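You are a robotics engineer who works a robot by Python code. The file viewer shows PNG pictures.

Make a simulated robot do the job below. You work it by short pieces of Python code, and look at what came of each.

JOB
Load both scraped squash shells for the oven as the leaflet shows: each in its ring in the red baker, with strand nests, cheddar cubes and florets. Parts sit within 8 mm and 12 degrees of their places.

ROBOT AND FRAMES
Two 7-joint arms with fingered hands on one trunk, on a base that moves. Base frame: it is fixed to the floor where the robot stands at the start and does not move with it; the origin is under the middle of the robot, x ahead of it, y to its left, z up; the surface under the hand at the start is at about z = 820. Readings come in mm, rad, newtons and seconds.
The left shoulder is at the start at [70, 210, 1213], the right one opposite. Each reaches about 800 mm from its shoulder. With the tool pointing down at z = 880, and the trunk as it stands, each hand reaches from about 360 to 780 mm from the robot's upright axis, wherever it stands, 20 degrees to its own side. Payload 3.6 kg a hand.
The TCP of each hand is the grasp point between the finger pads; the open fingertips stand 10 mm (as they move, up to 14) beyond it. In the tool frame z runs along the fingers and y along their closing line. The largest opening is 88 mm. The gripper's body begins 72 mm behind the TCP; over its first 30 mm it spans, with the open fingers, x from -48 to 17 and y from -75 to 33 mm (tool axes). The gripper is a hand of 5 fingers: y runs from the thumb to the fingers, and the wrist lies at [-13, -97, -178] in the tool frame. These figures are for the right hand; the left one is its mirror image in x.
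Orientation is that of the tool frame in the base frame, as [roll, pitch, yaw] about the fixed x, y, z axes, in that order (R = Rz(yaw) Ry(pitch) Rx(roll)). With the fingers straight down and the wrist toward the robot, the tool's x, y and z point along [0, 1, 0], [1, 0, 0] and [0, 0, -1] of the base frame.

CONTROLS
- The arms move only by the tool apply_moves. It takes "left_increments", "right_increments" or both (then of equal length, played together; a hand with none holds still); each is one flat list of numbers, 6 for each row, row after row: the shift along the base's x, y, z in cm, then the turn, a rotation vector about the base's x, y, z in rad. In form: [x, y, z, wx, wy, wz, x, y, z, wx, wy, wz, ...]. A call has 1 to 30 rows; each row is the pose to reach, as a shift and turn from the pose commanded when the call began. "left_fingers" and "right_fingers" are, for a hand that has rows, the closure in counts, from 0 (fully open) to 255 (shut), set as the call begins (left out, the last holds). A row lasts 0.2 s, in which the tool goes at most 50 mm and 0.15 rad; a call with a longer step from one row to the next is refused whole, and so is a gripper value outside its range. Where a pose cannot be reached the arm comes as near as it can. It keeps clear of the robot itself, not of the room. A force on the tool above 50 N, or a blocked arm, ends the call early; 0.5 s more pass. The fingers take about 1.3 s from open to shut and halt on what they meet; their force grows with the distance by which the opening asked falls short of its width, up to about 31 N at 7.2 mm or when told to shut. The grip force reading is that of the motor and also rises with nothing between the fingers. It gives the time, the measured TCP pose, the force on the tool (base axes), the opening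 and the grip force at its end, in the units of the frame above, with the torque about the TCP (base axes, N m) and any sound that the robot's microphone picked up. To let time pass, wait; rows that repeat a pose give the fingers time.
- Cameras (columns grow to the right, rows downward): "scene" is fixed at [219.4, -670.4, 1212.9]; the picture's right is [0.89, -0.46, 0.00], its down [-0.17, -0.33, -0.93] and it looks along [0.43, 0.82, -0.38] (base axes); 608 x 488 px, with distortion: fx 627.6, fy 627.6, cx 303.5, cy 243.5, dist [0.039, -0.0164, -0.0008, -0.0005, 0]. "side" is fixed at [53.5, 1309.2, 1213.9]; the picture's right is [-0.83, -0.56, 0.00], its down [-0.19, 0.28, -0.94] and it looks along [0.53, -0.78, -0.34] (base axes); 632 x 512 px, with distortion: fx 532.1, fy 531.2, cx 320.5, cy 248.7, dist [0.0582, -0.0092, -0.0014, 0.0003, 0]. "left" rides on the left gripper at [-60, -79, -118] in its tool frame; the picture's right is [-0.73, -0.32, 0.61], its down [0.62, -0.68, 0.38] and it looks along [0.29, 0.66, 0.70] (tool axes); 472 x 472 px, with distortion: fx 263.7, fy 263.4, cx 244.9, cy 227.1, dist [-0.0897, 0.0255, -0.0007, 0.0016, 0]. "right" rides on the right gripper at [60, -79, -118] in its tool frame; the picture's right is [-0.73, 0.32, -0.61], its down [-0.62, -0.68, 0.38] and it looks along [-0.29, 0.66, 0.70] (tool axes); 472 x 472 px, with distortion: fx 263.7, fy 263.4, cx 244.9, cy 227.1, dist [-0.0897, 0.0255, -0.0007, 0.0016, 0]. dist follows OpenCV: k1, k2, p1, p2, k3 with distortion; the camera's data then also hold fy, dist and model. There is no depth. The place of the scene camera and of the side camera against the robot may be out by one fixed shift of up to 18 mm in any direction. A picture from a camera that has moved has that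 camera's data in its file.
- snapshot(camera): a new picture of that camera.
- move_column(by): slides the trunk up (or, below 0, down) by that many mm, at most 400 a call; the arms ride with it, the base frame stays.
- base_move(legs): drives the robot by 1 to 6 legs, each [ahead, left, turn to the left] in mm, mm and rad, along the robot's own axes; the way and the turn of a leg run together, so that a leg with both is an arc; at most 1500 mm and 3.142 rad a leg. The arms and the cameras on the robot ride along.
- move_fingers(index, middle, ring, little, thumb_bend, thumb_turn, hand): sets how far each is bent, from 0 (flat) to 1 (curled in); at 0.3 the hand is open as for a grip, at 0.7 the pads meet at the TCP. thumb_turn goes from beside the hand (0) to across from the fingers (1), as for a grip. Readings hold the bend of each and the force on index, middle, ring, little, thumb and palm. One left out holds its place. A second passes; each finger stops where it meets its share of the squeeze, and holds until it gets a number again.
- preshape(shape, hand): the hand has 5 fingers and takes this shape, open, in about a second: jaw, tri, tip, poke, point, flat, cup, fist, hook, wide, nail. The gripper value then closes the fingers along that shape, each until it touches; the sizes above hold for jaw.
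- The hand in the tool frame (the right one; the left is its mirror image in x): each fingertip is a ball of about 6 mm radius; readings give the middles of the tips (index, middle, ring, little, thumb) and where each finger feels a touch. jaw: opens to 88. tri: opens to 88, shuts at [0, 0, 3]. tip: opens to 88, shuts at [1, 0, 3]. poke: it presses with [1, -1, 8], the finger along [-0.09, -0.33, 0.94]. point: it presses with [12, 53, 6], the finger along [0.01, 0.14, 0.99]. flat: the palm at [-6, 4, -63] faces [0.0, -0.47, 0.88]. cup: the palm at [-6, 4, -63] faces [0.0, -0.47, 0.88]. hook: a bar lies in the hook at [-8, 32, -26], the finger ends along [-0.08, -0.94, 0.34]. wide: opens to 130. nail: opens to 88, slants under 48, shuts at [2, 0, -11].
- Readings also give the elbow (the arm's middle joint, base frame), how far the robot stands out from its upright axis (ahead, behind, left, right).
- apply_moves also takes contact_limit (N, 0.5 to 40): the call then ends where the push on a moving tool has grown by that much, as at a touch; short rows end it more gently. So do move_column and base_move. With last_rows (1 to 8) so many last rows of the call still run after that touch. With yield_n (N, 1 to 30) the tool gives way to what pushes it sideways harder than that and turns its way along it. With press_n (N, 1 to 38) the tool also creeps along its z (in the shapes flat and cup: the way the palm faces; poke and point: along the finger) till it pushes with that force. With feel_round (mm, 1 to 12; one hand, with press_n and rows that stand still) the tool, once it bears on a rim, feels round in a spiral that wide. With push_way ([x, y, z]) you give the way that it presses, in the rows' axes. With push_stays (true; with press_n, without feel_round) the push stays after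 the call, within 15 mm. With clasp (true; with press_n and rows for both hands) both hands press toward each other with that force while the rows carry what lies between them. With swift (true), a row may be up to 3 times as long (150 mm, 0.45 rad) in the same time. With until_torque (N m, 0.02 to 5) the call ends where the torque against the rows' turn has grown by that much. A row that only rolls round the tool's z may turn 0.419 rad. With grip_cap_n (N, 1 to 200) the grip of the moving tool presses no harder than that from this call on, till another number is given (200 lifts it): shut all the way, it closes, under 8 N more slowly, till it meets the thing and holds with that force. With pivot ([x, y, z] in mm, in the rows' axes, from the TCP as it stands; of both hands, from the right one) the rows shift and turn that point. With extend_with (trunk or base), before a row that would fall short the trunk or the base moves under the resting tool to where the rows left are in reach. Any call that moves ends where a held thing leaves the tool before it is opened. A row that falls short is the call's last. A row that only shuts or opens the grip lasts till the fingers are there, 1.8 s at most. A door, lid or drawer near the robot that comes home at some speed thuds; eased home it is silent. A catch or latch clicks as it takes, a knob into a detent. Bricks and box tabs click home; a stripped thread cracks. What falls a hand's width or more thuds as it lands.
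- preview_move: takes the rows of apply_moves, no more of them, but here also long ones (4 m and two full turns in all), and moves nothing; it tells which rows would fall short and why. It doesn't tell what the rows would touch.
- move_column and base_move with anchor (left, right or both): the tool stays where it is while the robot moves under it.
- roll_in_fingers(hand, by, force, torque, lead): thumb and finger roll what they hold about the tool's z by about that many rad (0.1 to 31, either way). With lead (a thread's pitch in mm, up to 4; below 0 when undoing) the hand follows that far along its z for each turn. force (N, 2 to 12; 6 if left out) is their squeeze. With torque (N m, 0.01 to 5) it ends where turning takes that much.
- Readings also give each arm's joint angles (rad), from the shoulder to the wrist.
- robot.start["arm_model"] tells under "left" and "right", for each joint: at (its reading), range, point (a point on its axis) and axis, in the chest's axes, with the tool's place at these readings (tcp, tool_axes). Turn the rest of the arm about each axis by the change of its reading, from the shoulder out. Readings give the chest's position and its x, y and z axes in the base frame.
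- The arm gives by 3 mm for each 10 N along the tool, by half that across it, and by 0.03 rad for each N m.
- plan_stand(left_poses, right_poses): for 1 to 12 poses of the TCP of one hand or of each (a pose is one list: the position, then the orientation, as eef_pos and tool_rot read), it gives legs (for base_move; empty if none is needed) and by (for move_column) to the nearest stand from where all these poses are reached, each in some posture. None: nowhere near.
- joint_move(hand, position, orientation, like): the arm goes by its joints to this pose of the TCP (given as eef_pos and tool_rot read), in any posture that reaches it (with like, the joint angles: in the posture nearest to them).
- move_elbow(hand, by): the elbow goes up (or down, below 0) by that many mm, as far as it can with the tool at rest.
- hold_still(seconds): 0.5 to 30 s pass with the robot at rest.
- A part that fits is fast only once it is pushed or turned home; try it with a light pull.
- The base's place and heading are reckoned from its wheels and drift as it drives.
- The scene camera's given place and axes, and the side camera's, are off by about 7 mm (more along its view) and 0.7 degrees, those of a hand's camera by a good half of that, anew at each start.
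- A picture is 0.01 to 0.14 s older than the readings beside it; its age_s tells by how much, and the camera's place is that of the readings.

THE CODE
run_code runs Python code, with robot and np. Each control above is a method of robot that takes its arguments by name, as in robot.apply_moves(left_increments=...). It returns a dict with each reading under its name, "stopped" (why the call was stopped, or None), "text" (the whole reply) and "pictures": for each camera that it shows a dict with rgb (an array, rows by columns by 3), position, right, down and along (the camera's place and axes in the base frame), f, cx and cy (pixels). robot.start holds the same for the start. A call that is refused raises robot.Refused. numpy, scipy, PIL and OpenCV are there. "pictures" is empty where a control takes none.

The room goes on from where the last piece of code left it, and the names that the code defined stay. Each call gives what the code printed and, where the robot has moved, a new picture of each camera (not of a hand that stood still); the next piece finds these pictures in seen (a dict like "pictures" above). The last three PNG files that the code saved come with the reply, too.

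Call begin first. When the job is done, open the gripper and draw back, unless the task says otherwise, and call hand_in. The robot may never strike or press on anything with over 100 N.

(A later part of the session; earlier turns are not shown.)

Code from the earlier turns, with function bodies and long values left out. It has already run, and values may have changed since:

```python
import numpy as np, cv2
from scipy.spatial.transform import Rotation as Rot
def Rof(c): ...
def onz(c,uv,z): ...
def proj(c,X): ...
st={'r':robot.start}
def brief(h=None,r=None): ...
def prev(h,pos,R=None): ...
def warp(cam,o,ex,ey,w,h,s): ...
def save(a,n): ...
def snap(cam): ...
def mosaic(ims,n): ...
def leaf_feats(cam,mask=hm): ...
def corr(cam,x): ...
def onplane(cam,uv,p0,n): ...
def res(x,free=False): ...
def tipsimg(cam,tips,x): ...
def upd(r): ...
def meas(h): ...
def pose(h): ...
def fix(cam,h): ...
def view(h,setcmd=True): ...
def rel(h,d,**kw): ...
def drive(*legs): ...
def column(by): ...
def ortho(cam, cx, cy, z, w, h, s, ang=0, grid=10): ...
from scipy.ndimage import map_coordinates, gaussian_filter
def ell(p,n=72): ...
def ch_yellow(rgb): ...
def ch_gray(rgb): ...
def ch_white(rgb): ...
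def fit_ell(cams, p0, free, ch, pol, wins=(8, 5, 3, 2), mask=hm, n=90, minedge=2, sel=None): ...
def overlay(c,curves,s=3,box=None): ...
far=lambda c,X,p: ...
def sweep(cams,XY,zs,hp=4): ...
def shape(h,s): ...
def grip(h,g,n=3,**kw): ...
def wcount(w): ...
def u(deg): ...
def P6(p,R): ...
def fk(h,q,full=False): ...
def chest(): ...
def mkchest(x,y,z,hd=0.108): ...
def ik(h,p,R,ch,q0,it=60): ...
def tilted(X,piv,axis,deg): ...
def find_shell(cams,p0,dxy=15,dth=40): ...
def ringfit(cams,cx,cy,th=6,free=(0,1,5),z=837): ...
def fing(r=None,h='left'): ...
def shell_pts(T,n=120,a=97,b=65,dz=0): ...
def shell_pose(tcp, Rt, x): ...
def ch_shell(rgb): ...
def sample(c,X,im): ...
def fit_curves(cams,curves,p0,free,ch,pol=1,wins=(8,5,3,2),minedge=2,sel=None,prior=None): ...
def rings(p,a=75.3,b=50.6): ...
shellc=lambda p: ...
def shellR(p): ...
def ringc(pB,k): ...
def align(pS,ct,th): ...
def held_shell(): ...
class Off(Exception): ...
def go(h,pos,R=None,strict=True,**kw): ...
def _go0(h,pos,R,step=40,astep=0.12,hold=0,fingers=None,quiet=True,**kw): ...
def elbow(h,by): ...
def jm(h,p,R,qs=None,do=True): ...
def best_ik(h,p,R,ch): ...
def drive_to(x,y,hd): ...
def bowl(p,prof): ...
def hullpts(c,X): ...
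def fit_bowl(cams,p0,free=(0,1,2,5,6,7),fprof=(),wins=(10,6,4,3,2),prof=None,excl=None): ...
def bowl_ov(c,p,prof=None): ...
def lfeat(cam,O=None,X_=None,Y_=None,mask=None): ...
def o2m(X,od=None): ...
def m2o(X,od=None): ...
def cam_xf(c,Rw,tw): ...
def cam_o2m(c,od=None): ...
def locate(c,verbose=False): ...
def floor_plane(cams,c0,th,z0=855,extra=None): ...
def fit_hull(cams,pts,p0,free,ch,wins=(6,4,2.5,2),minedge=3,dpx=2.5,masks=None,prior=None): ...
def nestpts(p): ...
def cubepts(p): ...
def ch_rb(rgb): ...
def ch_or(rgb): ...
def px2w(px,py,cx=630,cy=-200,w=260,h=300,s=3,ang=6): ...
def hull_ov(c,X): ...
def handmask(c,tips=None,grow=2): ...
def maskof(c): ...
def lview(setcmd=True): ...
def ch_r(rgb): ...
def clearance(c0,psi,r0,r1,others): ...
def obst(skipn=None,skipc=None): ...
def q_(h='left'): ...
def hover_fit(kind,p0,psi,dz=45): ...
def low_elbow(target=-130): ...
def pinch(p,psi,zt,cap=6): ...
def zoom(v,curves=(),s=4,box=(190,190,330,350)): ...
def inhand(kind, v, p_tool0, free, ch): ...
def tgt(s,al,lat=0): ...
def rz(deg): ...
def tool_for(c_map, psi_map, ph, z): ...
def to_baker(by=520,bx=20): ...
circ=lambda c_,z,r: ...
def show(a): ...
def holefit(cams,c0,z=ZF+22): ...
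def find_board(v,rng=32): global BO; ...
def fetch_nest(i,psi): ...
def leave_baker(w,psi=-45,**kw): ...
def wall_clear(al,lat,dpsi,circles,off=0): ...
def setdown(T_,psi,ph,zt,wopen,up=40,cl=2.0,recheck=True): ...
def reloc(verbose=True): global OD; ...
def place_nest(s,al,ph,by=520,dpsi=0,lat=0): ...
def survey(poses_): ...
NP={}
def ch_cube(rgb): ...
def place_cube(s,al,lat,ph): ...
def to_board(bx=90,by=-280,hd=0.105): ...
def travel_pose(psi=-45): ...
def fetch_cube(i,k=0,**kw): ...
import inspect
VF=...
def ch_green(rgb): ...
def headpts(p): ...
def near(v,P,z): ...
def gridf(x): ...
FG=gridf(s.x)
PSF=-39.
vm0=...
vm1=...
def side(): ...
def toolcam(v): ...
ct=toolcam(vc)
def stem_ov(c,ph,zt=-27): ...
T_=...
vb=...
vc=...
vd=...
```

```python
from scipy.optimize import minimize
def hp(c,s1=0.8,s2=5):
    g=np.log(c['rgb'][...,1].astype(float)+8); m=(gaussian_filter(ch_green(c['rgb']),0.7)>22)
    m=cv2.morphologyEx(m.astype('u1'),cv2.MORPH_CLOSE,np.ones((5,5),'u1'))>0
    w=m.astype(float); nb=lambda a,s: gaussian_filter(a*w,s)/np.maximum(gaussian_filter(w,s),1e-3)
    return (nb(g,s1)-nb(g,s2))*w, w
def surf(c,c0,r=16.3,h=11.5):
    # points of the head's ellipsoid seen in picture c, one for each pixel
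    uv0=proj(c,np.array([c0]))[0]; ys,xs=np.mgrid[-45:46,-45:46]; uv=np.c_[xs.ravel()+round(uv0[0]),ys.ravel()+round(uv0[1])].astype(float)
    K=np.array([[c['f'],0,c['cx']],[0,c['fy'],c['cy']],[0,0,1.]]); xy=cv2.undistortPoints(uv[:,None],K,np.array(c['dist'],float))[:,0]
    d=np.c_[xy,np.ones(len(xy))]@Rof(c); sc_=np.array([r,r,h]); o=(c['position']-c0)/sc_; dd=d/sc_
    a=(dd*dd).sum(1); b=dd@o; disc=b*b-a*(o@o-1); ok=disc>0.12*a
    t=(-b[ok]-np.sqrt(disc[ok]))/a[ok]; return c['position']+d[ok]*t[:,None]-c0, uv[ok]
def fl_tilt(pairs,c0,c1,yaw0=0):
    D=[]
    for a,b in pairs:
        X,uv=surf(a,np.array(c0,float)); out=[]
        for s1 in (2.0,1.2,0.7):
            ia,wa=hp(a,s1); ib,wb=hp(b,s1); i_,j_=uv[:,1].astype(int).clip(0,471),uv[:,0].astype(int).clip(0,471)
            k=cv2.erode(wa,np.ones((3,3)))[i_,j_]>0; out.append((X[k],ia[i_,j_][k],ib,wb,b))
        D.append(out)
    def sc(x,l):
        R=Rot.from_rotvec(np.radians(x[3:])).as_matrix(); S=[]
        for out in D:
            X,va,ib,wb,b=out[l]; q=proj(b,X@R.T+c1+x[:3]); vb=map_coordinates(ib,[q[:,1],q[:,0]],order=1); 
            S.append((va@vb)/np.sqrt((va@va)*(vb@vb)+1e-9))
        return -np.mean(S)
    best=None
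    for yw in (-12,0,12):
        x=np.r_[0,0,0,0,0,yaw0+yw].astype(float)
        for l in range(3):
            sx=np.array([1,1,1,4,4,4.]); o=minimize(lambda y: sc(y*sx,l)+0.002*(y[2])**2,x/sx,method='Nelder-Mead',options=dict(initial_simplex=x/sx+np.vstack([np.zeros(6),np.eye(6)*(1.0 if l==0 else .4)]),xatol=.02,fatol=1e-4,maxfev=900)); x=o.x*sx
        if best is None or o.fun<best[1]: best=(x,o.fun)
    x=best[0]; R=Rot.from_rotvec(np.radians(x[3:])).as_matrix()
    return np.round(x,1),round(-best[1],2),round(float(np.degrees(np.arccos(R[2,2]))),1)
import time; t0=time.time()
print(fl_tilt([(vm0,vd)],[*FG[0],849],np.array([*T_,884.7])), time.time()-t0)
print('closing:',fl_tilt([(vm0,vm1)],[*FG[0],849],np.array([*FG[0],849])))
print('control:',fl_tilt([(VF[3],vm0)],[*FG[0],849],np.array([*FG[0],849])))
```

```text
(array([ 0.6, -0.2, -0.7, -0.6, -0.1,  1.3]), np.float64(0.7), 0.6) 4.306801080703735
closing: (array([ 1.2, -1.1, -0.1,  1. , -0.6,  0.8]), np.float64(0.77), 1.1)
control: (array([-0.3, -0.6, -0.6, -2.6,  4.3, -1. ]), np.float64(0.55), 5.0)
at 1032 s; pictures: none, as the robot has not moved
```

```python
FREF={0:(vm0,np.array([*FG[0],849]))}; FAT={0:('A',44.5)}
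def fetch_floret(i,by=700,bx=0):
    p,R=pose('left'); go('left',(p[0],p[1],max(p[2],965)),R,step=20); travel_pose(-35); grip('left',wcount(46),n=2); to_baker(by,bx); low_elbow(); reloc()
    pg=[-0.8,-0.3]
    go('left',*tool_for(FG[i],PSF,pg,935),step=25); reloc(); print(q_())
    go('left',*tool_for(FG[i],PSF,pg,885),step=15,hold=1); vm=reloc()
    p,e,n=fit_hull([vm],headpts,[*FG[i],849,16.6,10],(0,1),ch_green,wins=(5,3),minedge=2); print(' head off grid',p[:2]-FG[i],e,n)
    if np.linalg.norm(p[:2]-FG[i])>2.5: show(zoom(vm,[hull_ov(vm,headpts(p))])); raise Off('head not where expected')
    T=(FG[i]+p[:2])/2; P,R=tool_for(T,PSF,pg,852)
    r=go('left',P+[0,0,6],R,step=5,contact_limit=3,hold=1)
    if r['stopped'] and r['left_eef_pos'][2]>860: brief('left'); raise Off('touched on the way down')
    v=lview(False); vm=locate(v)
    if vm['n']>=60:
        p,e,n=fit_hull([vm],headpts,[*FG[i],849,16.6,10],(0,1),ch_green,wins=(4,3),minedge=2)
        c_=vm['tcp']+vm['Rt']@np.array([pg[1],pg[0],0]); d=(FG[i]+p[:2])/2-c_[:2]; print('  at +6: off by',-d,'head',p[:2]-FG[i],'z',vm['tcp'][2])
        if np.linalg.norm(d)>4: raise Off('large correction')
        P=np.r_[v['tcp'][:2]+0.7*d,852]
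    r=go('left',P,R,step=2,contact_limit=3,hold=1)
    if r['left_eef_pos'][2]>853.8: brief('left'); raise Off('too high')
    v0=locate(lview(False)); FREF[i]=(v0,np.array([*FG[i],849])); print('  tcp',v0['tcp'],v0['tcp'][:2]-FG[i])
    r=grip('left',255,n=10,grip_cap_n=4); r=upd(robot.hold_still(seconds=0.5)); print('  w',r['left_gripper_width'],r['left_finger forces'],r['left_fingertips'][0],r['left_fingertips'][4])
    if not 28<r['left_gripper_width']<37: raise Off('width')
    p0,R0=pose('left'); go('left',p0+[0,0,10],R0,step=2); r=go('left',p0+[0,0,45],R0,step=5,hold=2)
    print('  w',r['left_gripper_width'],r['left_finger forces'],r['left_fingertips'][0],r['left_fingertips'][4])
    v2=lview(False); ct=toolcam(v2); t0=toolcam(v0); c0=np.linalg.inv(v0['Rt'])@(FREF[i][1]-v0['tcp']); c0=np.array([c0[1],c0[0],-c0[2]])
    x,s_,tl=fl_tilt([(t0,ct)],c0,c0); hd=c0+x[:3]; tip=hd+Rot.from_rotvec(np.radians(x[3:])).apply([0,0,-24]); print('  in hand: head',hd,'tip',tip,'tilt',tl,x,s_)
    ims=[zoom(v0,[hull_ov(v0,headpts([*FG[i],849,16.6,10]))],box=(200,210,320,330),s=6),zoom(ct,[ell([*tip,4.3,4.3,0],20),ell([-.7,-.9,-27,.5,.5,0],8)],box=(200,210,320,330),s=6)]
    return hd,tip,v0['tcp'][2],ims
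def place_floret(i,s,al,ph,zp,bias=(0,0)):
    p0,R0=pose('left'); go('left',(p0[0],p0[1],975),R0,step=20); travel_pose(-35); low_elbow()
    to_baker(500 if s=='B' else 380,bx=(0 if s=='B' else 15)-(20 if al<0 else 0)); reloc()
    T_=NP[s,al][:2].copy(); dz=zp-852
    go('left',*tool_for(T_,PSF,ph,965),step=25); vm=reloc(); print(q_())
    go('left',*tool_for(T_,PSF,ph,930),step=12,hold=1); vm=reloc(); o=holefit([vm],T_,874.5); print(' hole off',o[0][:2]-T_,o[1:],'w',st['r']['left_gripper_width'])
    if np.linalg.norm(o[0][:2]-T_)>2 or st['r']['left_gripper_width']<28: raise Off('hole or hold doubtful')
    va=vm; T2=T_+bias
    P,R=tool_for(T2,PSF,ph,908+dz); go('left',P,R,step=6,hold=1)
    def corr(z):
        v=lview(False); vm=locate(v); c_=vm['tcp']+vm['Rt']@np.array([ph[1],ph[0],0]); d=T2-c_[:2]; print('  z',round(vm['tcp'][2],1),'off by',-d,vm['n'])
        if vm['n']<40 or np.linalg.norm(d)>4: raise Off('large correction')
        return np.r_[v['tcp'][:2]+0.8*d,z+dz],vm,np.linalg.norm(d)
    P,vb,d=corr(907)
    if d>1.2: go('left',P,R,step=2,hold=1); P,vb,d=corr(907)
    r=go('left',(P[0],P[1],893+dz),R,step=2,contact_limit=2.5,hold=1)
    if r['stopped'] and r['left_eef_pos'][2]>895.5+dz: brief('left'); raise Off('early touch')
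    P,vc,d=corr(890)
    for z in (890,888.6,887.6,886.6,885.6,884.6):
        r=go('left',(P[0],P[1],z+dz),R,step=0.8,contact_limit=3,hold=1); r=upd(robot.hold_still(seconds=1.0))
        if r['left_mean force'][2]>0.7: break
    print('  seat at',z,r['left_eef_pos'],r['left_mean force'],r['left_finger forces'])
    if r['left_mean force'][2]<=0.7 or z>889: raise Off('seat doubtful')
    if r['left_mean force'][2]>2: rel('left',(0,0,0.7),hold=1)
    r=grip('left',wcount(44),n=6); print('  open',r['left_gripper_width'],r['left_finger forces']); vd=locate(lview(False))
    p0,R0=pose('left'); go('left',p0+[0,0,40],R0,step=5,hold=1); ve=reloc(); FAT[i]=(s,al)
    print('  placed:',fl_tilt([(FREF[i][0],vd)],FREF[i][1],np.array([*T_,884.7])))
    return [zoom(c,[stem_ov(c,ph),ell([*T_,874.5,8,8,0],30)],box=(210,220,340,340),s=5) for c in (va,vb)]+[zoom(c,[hull_ov(c,headpts([*T_,884.7,16.6,10]))],box=(210,220,340,340),s=5) for c in (vd,ve)]
try:
    hd,tip,zp,ims=fetch_floret(1); show(mosaic(ims,2))
except Off as e:
    print('OFF',e); brief('left')
```

```text
base [-74.5, 691.9, 0.167] None
n 622 rms 0.15 od [ 66.01 -35.28] -3.92 dz -1.4 tilt [0.2 1.1]
n 661 rms 0.17 od [ 65.18 -35.45] -4.04 dz 0.7 tilt [0.6 0.3]
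[ 0.73  0.87 -1.09  1.82  0.97 -0.86  0.09]
n 461 rms 0.19 od [ 66.14 -35.71] -3.92 dz 0.6 tilt [-0.4  0.4]
 head off grid [-0.09  0.92] 0.81 50
  at +6: off by [0.34 1.67] head [-0.    0.48] z 858.4348056873007
  tcp [484.54 900.46 852.59] [2.42 0.84]
  w 32.4 [3.1, 0.0, 0.1, 0.1, 3.1, 0.1] [-0.4, 20.2, 2.8] [0.1, -22.9, 1.9]
  w 32.3 [2.8, 0.0, 0.1, 0.0, 3.1, 0.0] [-0.4, 20.2, 2.8] [0.1, -22.9, 1.9]
  in hand: head [-0.55 -1.97 -3.79] tip [ -0.68  -1.77 -27.79] tilt 0.6 [ 0.8  0.2 -0.2  0.5  0.3  0.6] 0.76
at 1049 s; pictures: scene, right, left, side, p057.png
```

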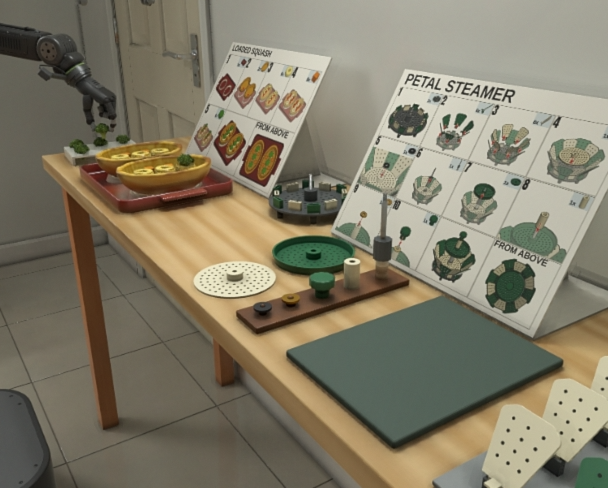

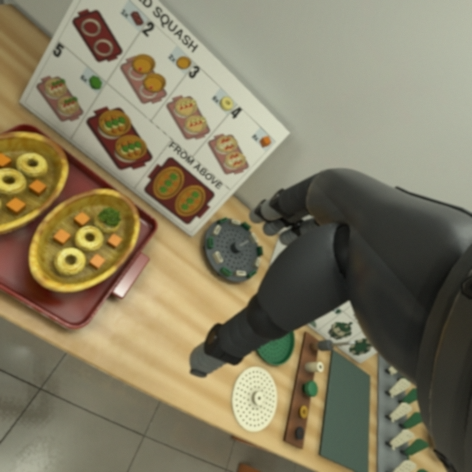

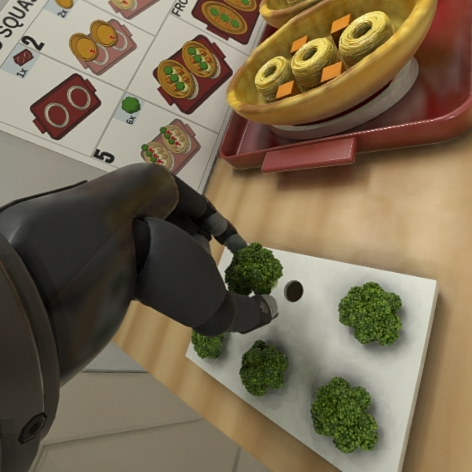

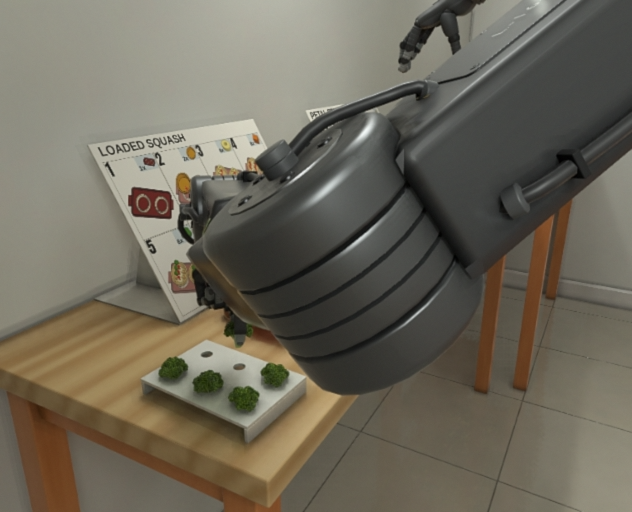

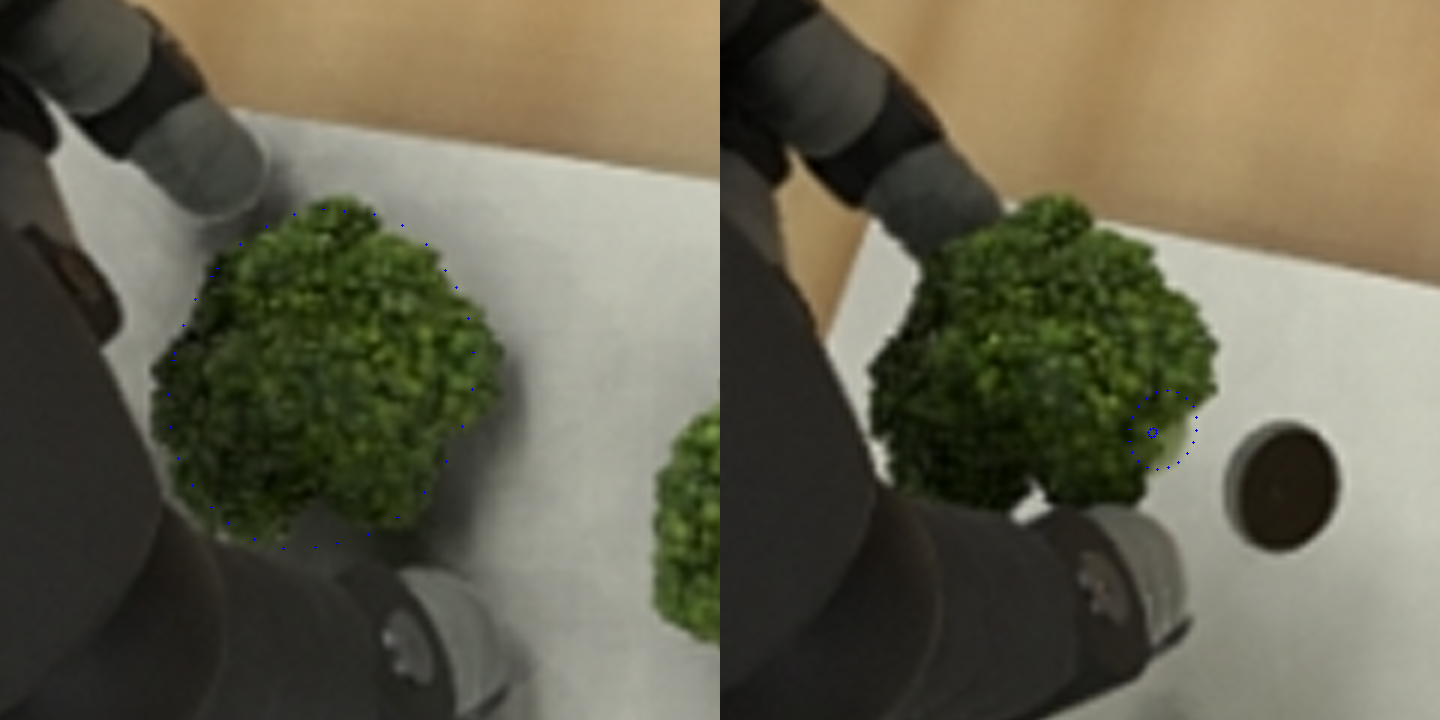

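```python
try:
    ims=place_floret(1,'A',0,np.array([-0.7,-1.3]),zp); show(mosaic(ims,2))
except Off as e:
    print('OFF',e); brief('left')
```

```text
base [-27.0, 376.4, 0.162] None
n 231 rms 0.19 od [ 63.75 -31.61] -3.83 dz -0.8 tilt [0.2 0.8]
n 321 rms 0.21 od [ 64.13 -32.03] -3.88 dz 0.3 tilt [-0.1 -0.3]
[ 0.84  0.76 -1.09  1.74  1.02 -0.95  0.08]
n 309 rms 0.2 od [ 64.56 -31.71] -3.95 dz 0.0 tilt [0.  0.3]
 hole off [0.08 0.7 ] (0.25, 36) w 32.0
  z 909.2 off by [ 0.11 -1.13] 246
  z 893.6 off by [2.28 2.  ] 229
  seat at 885.6 [475.1, 587.9, 886.9] [-0.1, -0.12, 1.17] [3.2, 0.0, 0.1, 0.1, 3.5, 0.0]
  open 45.0 [0.0, 0.1, 0.1, 0.1, 0.1, 0.1]
n 269 rms 0.2 od [ 64.11 -31.98] -3.86 dz 0.2 tilt [1.7 1. ]
  placed: (array([-0.9,  0.8, -0.6,  0.3,  1.6,  1.6]), np.float64(0.71), 1.6)
at 1073 s; pictures: scene, right, left, side, p058.png
```

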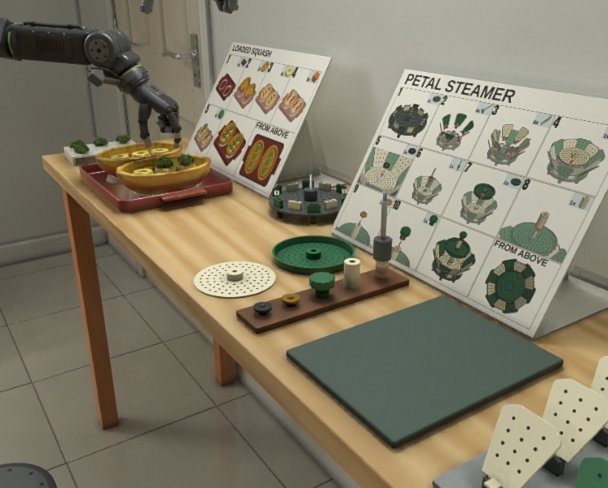

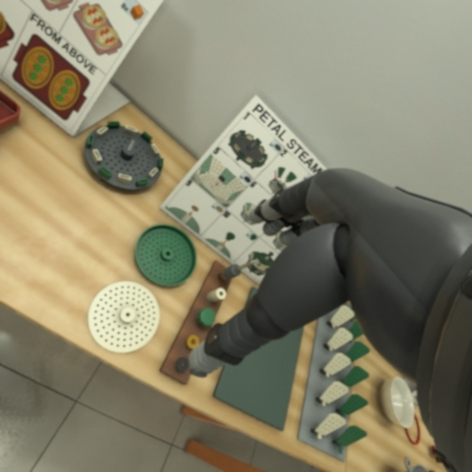

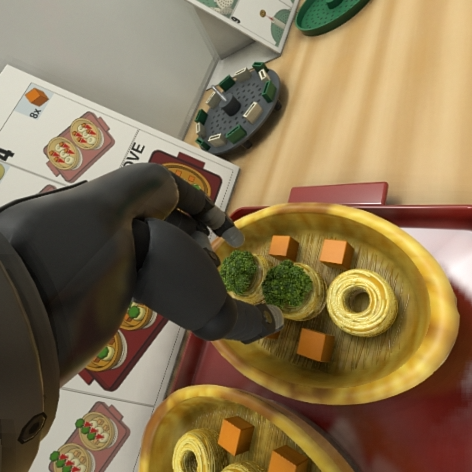

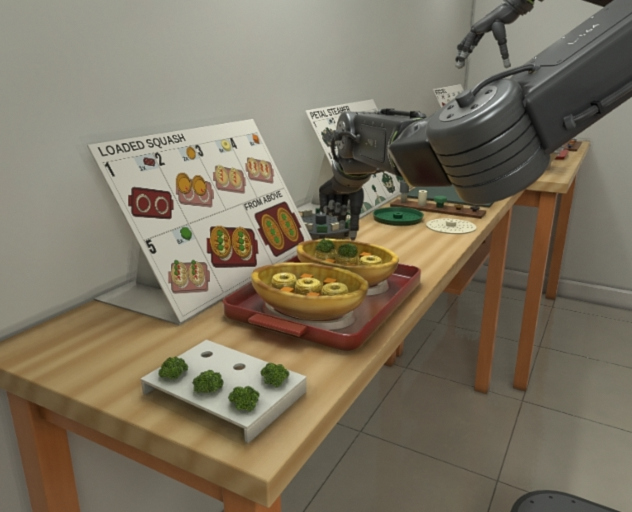

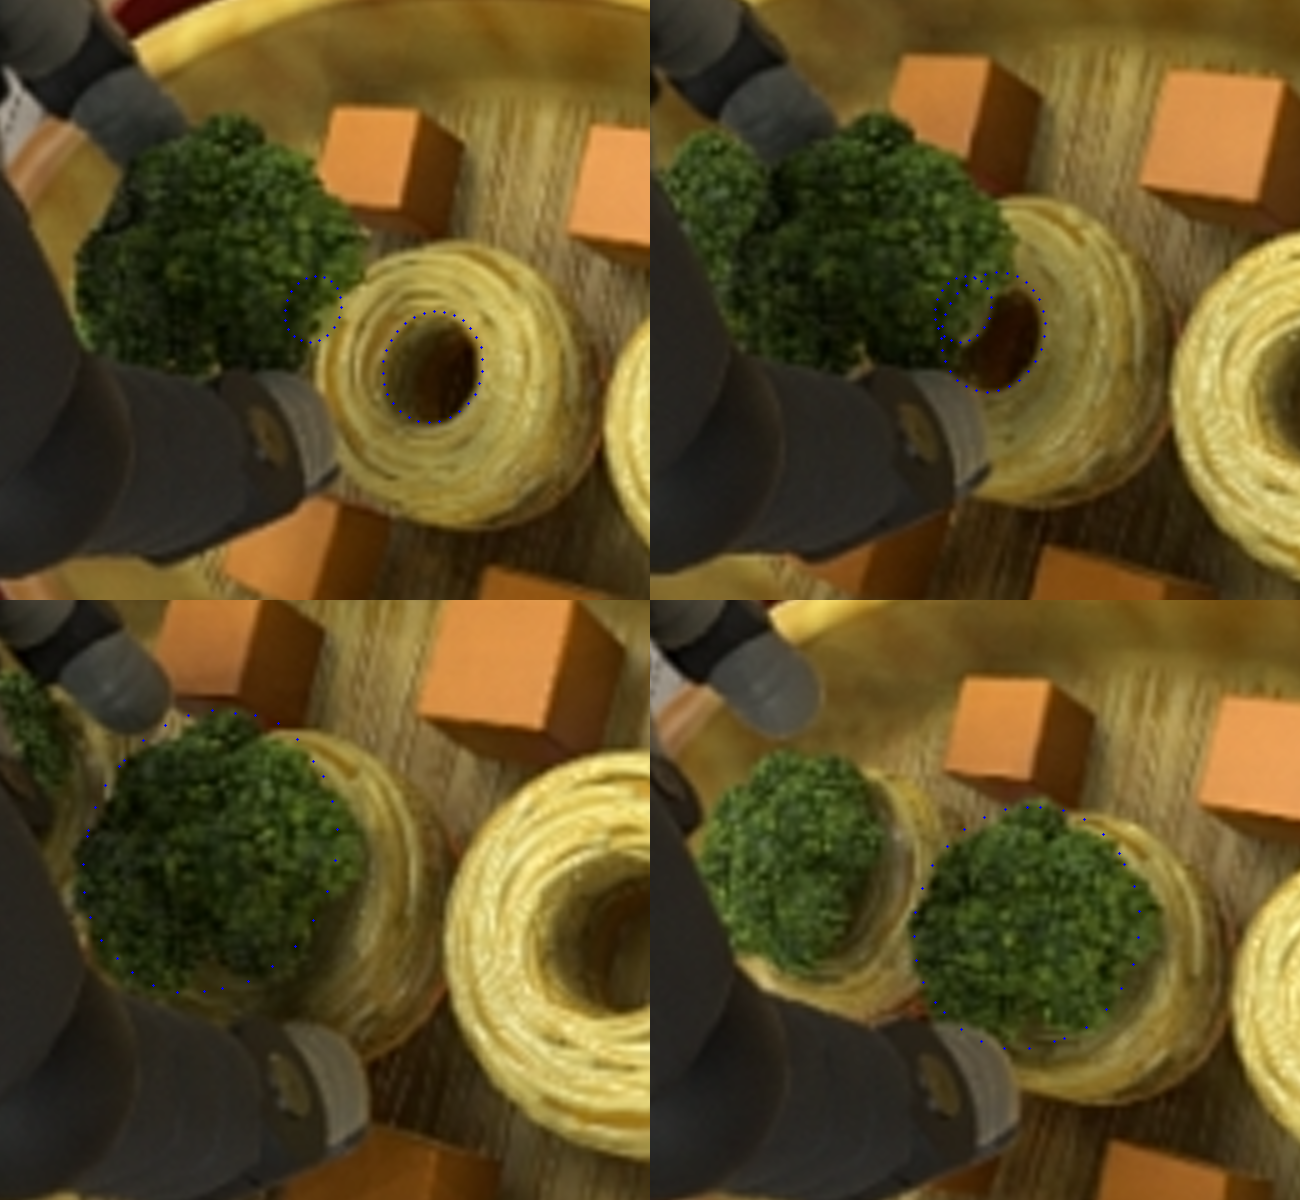

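```python
try:
    hd,tip,zp,ims=fetch_floret(2,by=700,bx=-30); show(mosaic(ims,2)); print(st['r']['left_elbow'])
except Off as e:
    print('OFF',e); brief('left')
```

```text
base [-104.6, 686.1, 0.177] None
n 575 rms 0.15 od [ 63.46 -35.73] -4.0 dz -1.0 tilt [0.6 0.5]
n 556 rms 0.16 od [ 63.45 -35.94] -3.96 dz -0.5 tilt [2.  0.1]
[ 0.7   0.9  -1.08  1.88  0.96 -0.86  0.11]
n 415 rms 0.17 od [ 62.55 -36.2 ] -4.09 dz -0.0 tilt [-0.3  0.2]
 head off grid [0.91 0.78] 1.19 48
  at +6: off by [-2.05 -0.38] head [0.87 0.06] z 858.389918757069
  tcp [424.73 896.67 852.59] [-0.99 -1.21]
  w 33.8 [3.4, 0.0, 0.0, 0.1, 3.3, 0.0] [0.2, 21.3, 2.2] [-0.7, -22.9, 2.1]
  w 31.5 [3.2, 0.0, 0.0, 0.0, 3.3, 0.1] [0.2, 21.3, 2.2] [-0.5, -22.9, 3.4]
  in hand: head [-0.49  1.77 -4.09] tip [ -0.33   2.06 -28.09] tilt 0.8 [-0.5  0.2 -0.5  0.7 -0.4  1.4] 0.66
[27.1, 1147.2, 1133.0]
at 1091 s; pictures: scene, right, left, side, p059.png
```

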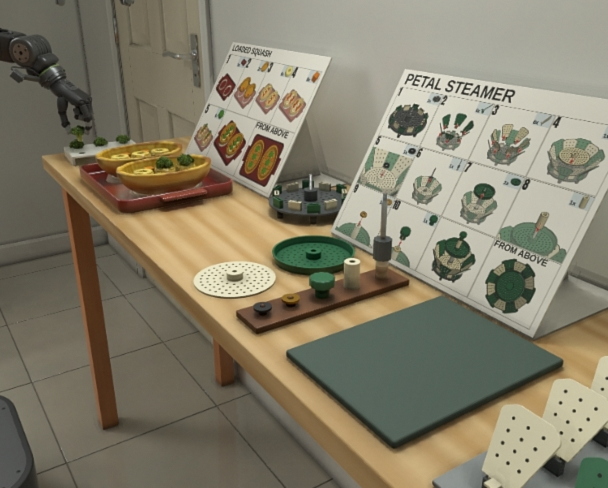

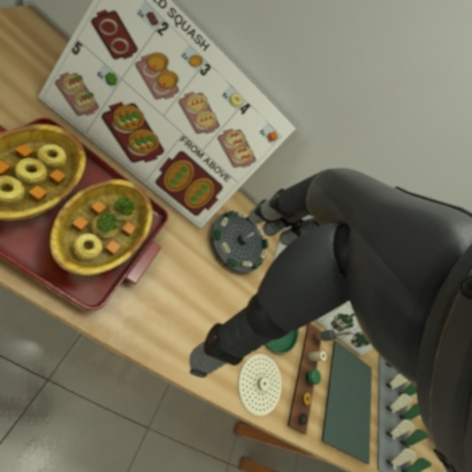

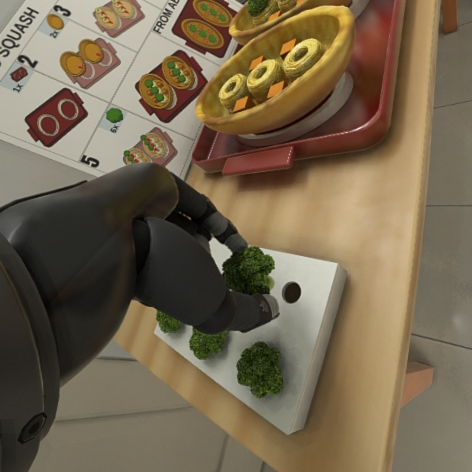

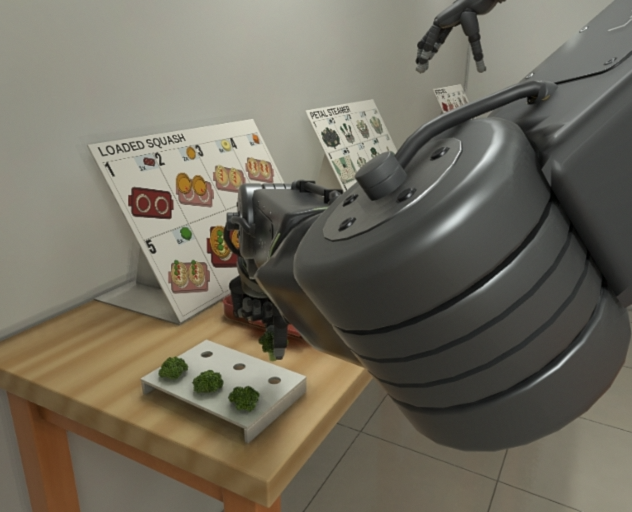

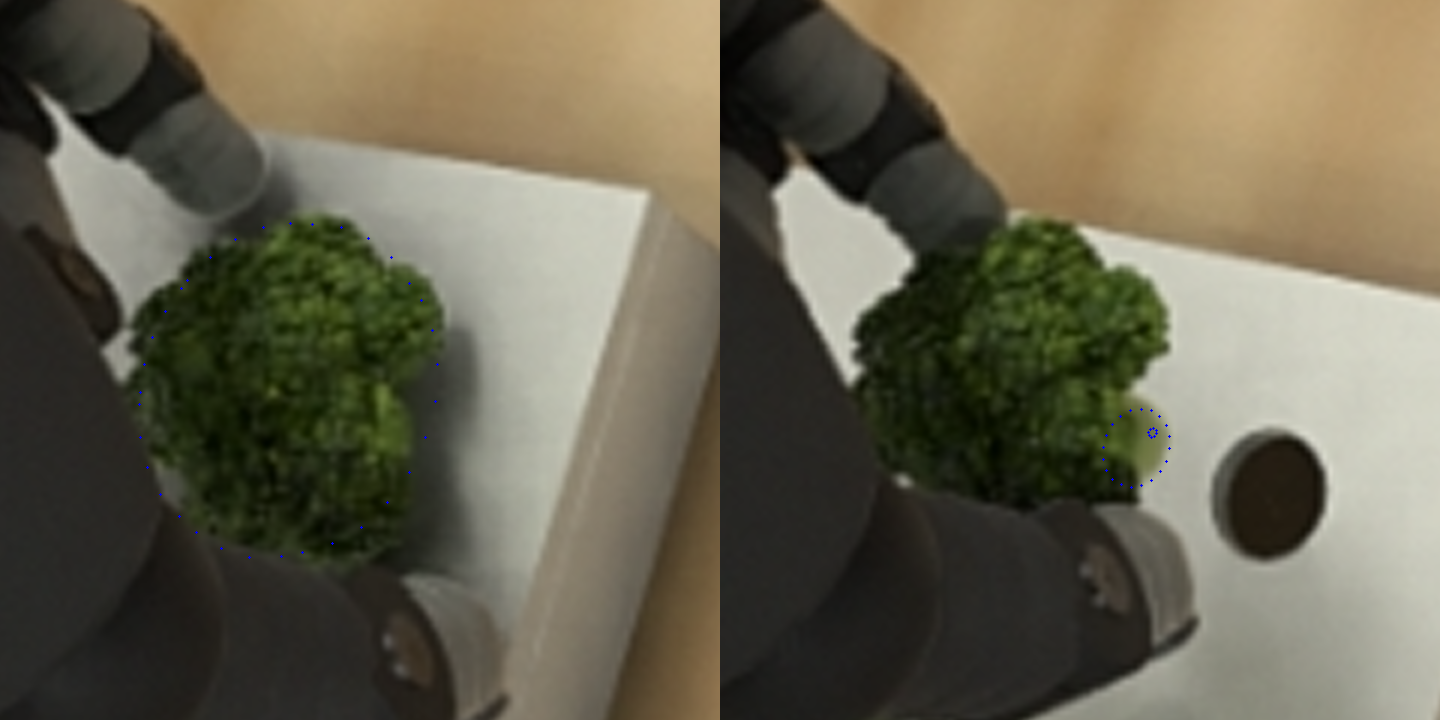

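```python
try:
    t=onz(ct,(269.6,282.8),-27.3); print(t); ph=(t[:2]+tip[:2])/2; print(ph)
    ims=place_floret(2,'A',-44.5,ph,zp,bias=(0,0.5)); show(mosaic(ims,2))
except Off as e:
    print('OFF',e); brief('left')
```

```text
[ -0.32   0.85 -27.3 ]
[-0.32  1.45]
base [-54.0, 379.2, 0.171] None
n 202 rms 0.18 od [ 60.28 -34.75] -4.24 dz 0.2 tilt [0.6 0.3]
n 179 rms 0.19 od [ 60.62 -34.02] -4.27 dz -0.1 tilt [0.2 0.6]
[ 0.81  0.77 -1.08  1.83  0.95 -0.97  0.16]
n 191 rms 0.21 od [ 59.91 -35.28] -4.14 dz 0.7 tilt [ 0.4 -0.1]
 hole off [0.46 0.3 ] (0.3, 33) w 31.7
  z 909.1 off by [-1.02 -0.1 ] 170
  z 894.8 off by [-1.19 -0.43] 145
  seat at 885.6 [431.4, 575.0, 888.1] [-0.57, 0.11, 2.79] [4.4, 0.0, 0.0, 0.1, 4.8, 0.0]
  open 45.7 [0.0, 0.0, 0.0, 0.1, 0.0, 0.0]
n 188 rms 0.21 od [ 61.25 -33.24] -4.4 dz -0.0 tilt [0.  0.6]
  placed: (array([-2.4, -0.6, -0.9,  0.2, -1. ,  2.8]), np.float64(0.7), 1.0)
at 1116 s; pictures: scene, right, left, side, p060.png
```

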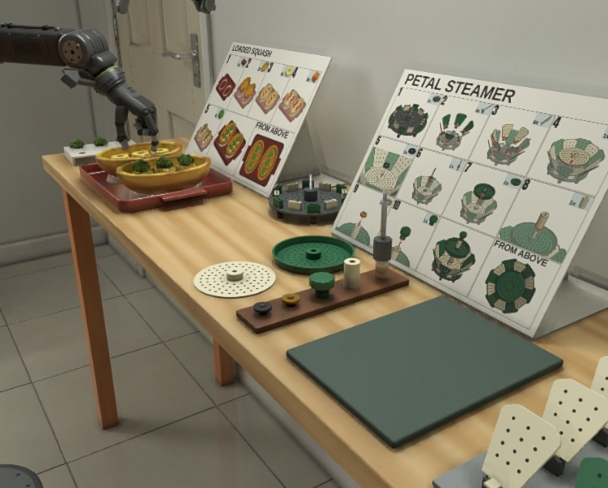

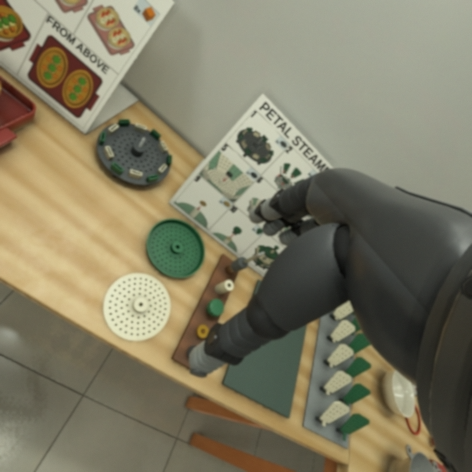

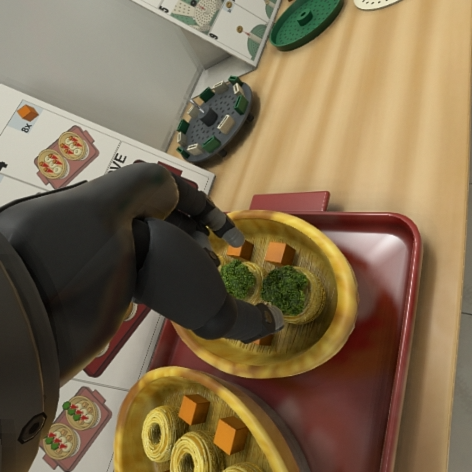

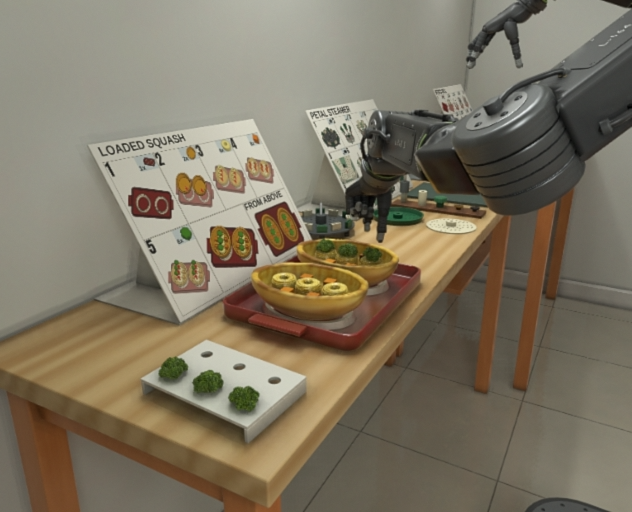

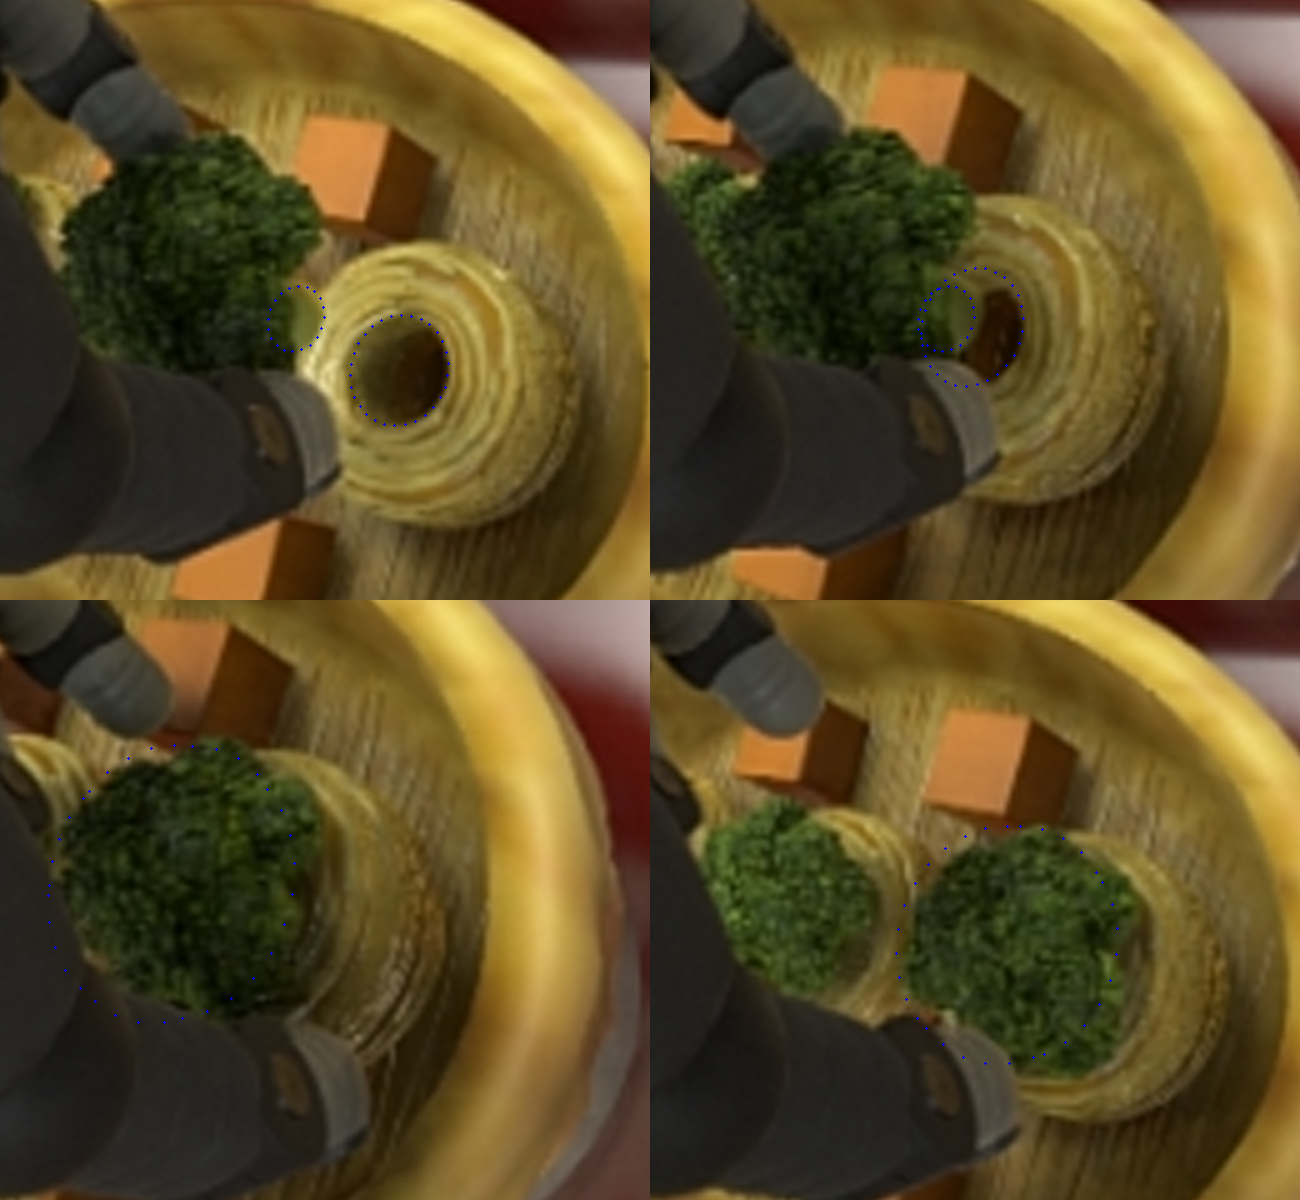

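```python
src=inspect.getsource(fetch_floret).replace("P=np.r_[v['tcp'][:2]+0.7*d,852]","P=np.r_[pose('left')[0][:2]+0.8*d,852]"); exec(src)
src2=inspect.getsource(place_floret).replace("np.r_[v['tcp'][:2]+0.8*d,z+dz]","np.r_[pose('left')[0][:2]+0.8*d,z+dz]"); exec(src2)
try:
    hd,tip,zp,ims=fetch_floret(3,by=715,bx=10); show(mosaic(ims,2)); print(st['r']['left_elbow'])
except Off as e:
    print('OFF',e); brief('left')
```

```text
base [-57.5, 704.4, 0.182] None
n 622 rms 0.16 od [ 59.02 -35.43] -4.23 dz 0.8 tilt [ 1.  -0.7]
n 448 rms 0.18 od [ 59.12 -36.13] -4.28 dz 0.5 tilt [0.3 0.5]
[ 0.8   0.84 -1.06  1.59  1.19 -0.84 -0.19]
n 272 rms 0.2 od [ 60.5  -36.25] -4.26 dz 0.2 tilt [-1.   1.7]
 head off grid [ 0.11 -0.49] 1.15 48
  at +6: off by [-3.27  0.09] head [ 0.54 -0.42] z 858.5941946212954
  tcp [539.   956.59 852.4 ] [ 2.22 -1.18]
  w 33.3 [4.0, 0.0, 0.0, 0.0, 3.0, 0.0] [-1.0, 20.9, 2.9] [0.0, -24.2, 2.2]
  w 33.3 [2.9, 0.1, 0.0, 0.1, 2.9, 0.1] [-1.0, 20.9, 2.9] [0.0, -24.2, 2.2]
  in hand: head [-1.27 -1.08 -3.21] tip [ -1.18  -0.91 -27.21] tilt 0.4 [ 1.2 -0.6  0.2  0.4 -0.2 -0.5] 0.76
[109.4, 1152.2, 1137.6]
at 1133 s; pictures: scene, right, left, side, p061.png
```

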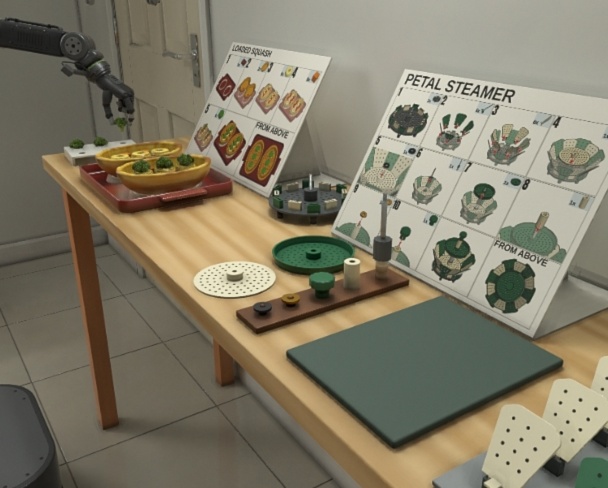

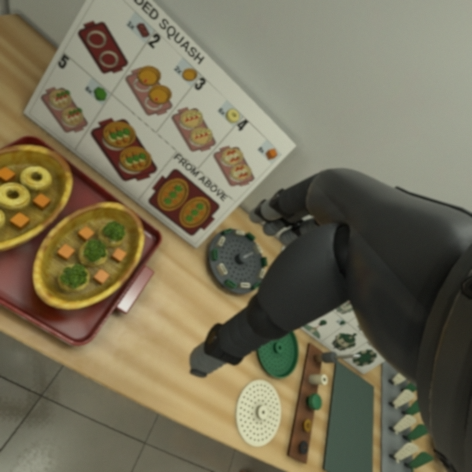

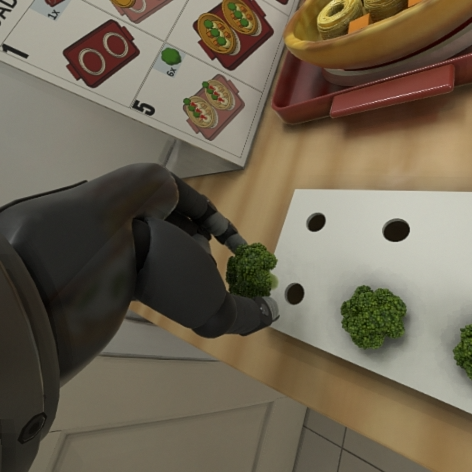

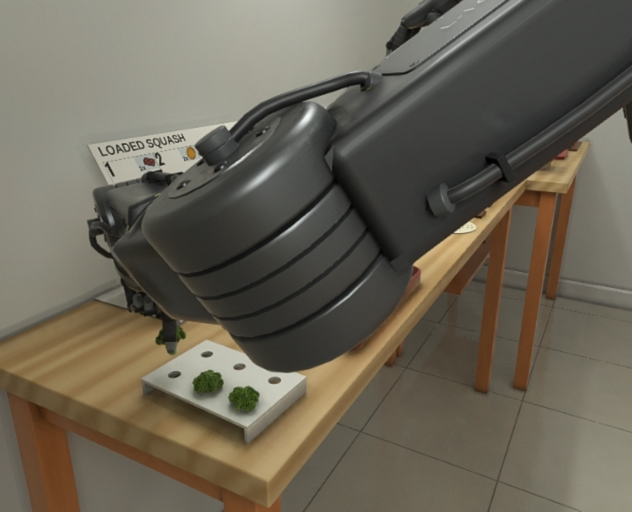

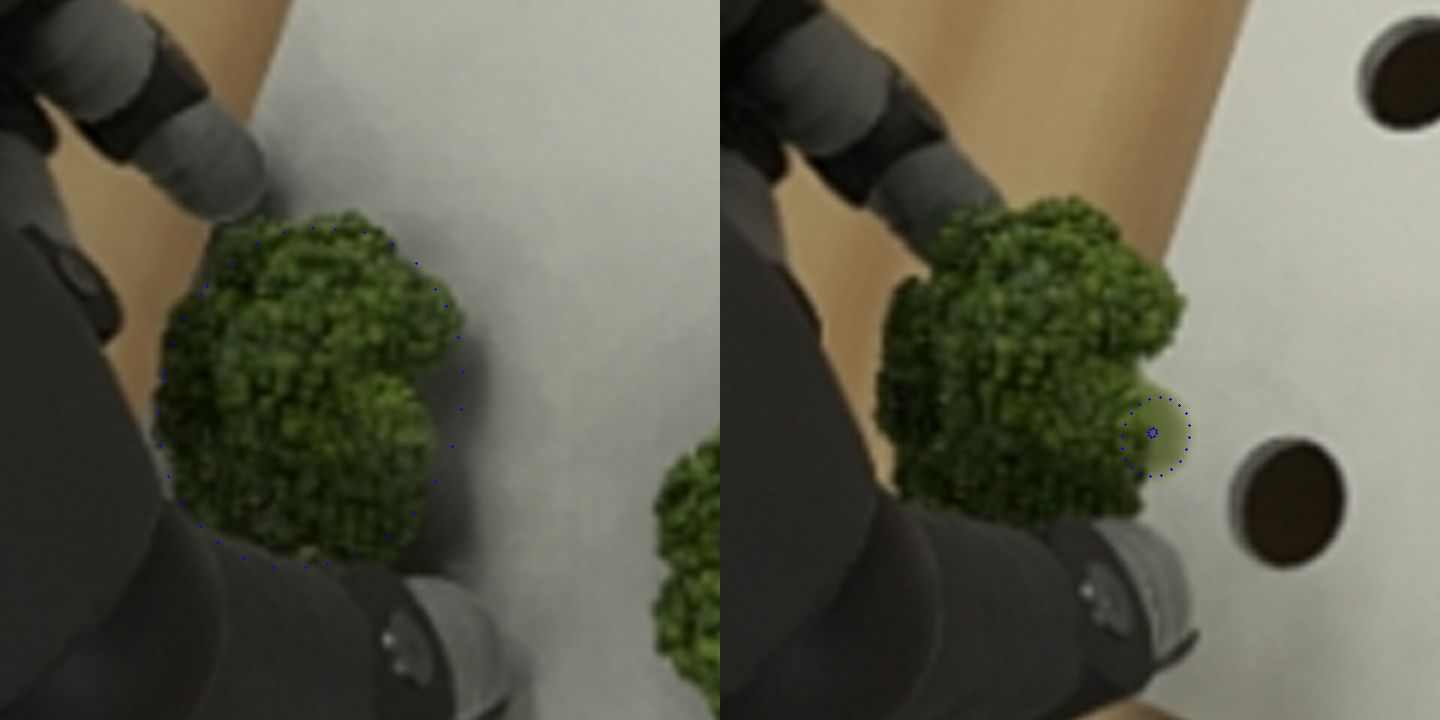

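```python
try:
    ims=place_floret(3,'B',44.5,np.array([-1.3,-1.1]),zp,bias=(-0.3,-0.3)); show(mosaic(ims,2))
except Off as e:
    print('OFF',e); brief('left')
```

```text
base [-47.9, 493.2, 0.177] None
n 320 rms 0.16 od [ 58.3  -35.95] -4.26 dz -0.4 tilt [1.6 0.1]
n 599 rms 0.19 od [ 60.11 -34.75] -4.36 dz -0.1 tilt [ 0.4 -0.4]
[ 0.91  0.67 -1.06  1.5   1.13 -0.94 -0.12]
n 651 rms 0.19 od [ 60.04 -34.87] -4.37 dz -0.1 tilt [ 1.2 -0.6]
 hole off [0.25 0.32] (0.25, 36) w 32.6
  z 907.4 off by [1.23 1.51] 661
  z 905.8 off by [-0.31  0.23] 661
  z 892.4 off by [-0.44 -0.24] 645
  seat at 887.6 [500.0, 735.3, 888.4] [-0.17, 0.08, 1.34] [3.2, 0.0, 0.0, 0.1, 3.1, 0.0]
  open 45.7 [0.0, 0.0, 0.1, 0.0, 0.0, 0.0]
n 596 rms 0.19 od [ 58.72 -34.87] -4.31 dz 0.6 tilt [0.6 0.2]
  placed: (array([ 0.1, -0.8, -1. , -1. , -0.3, -1.2]), np.float64(0.72), 1.1)
at 1155 s; pictures: scene, right, left, side, p062.png
```

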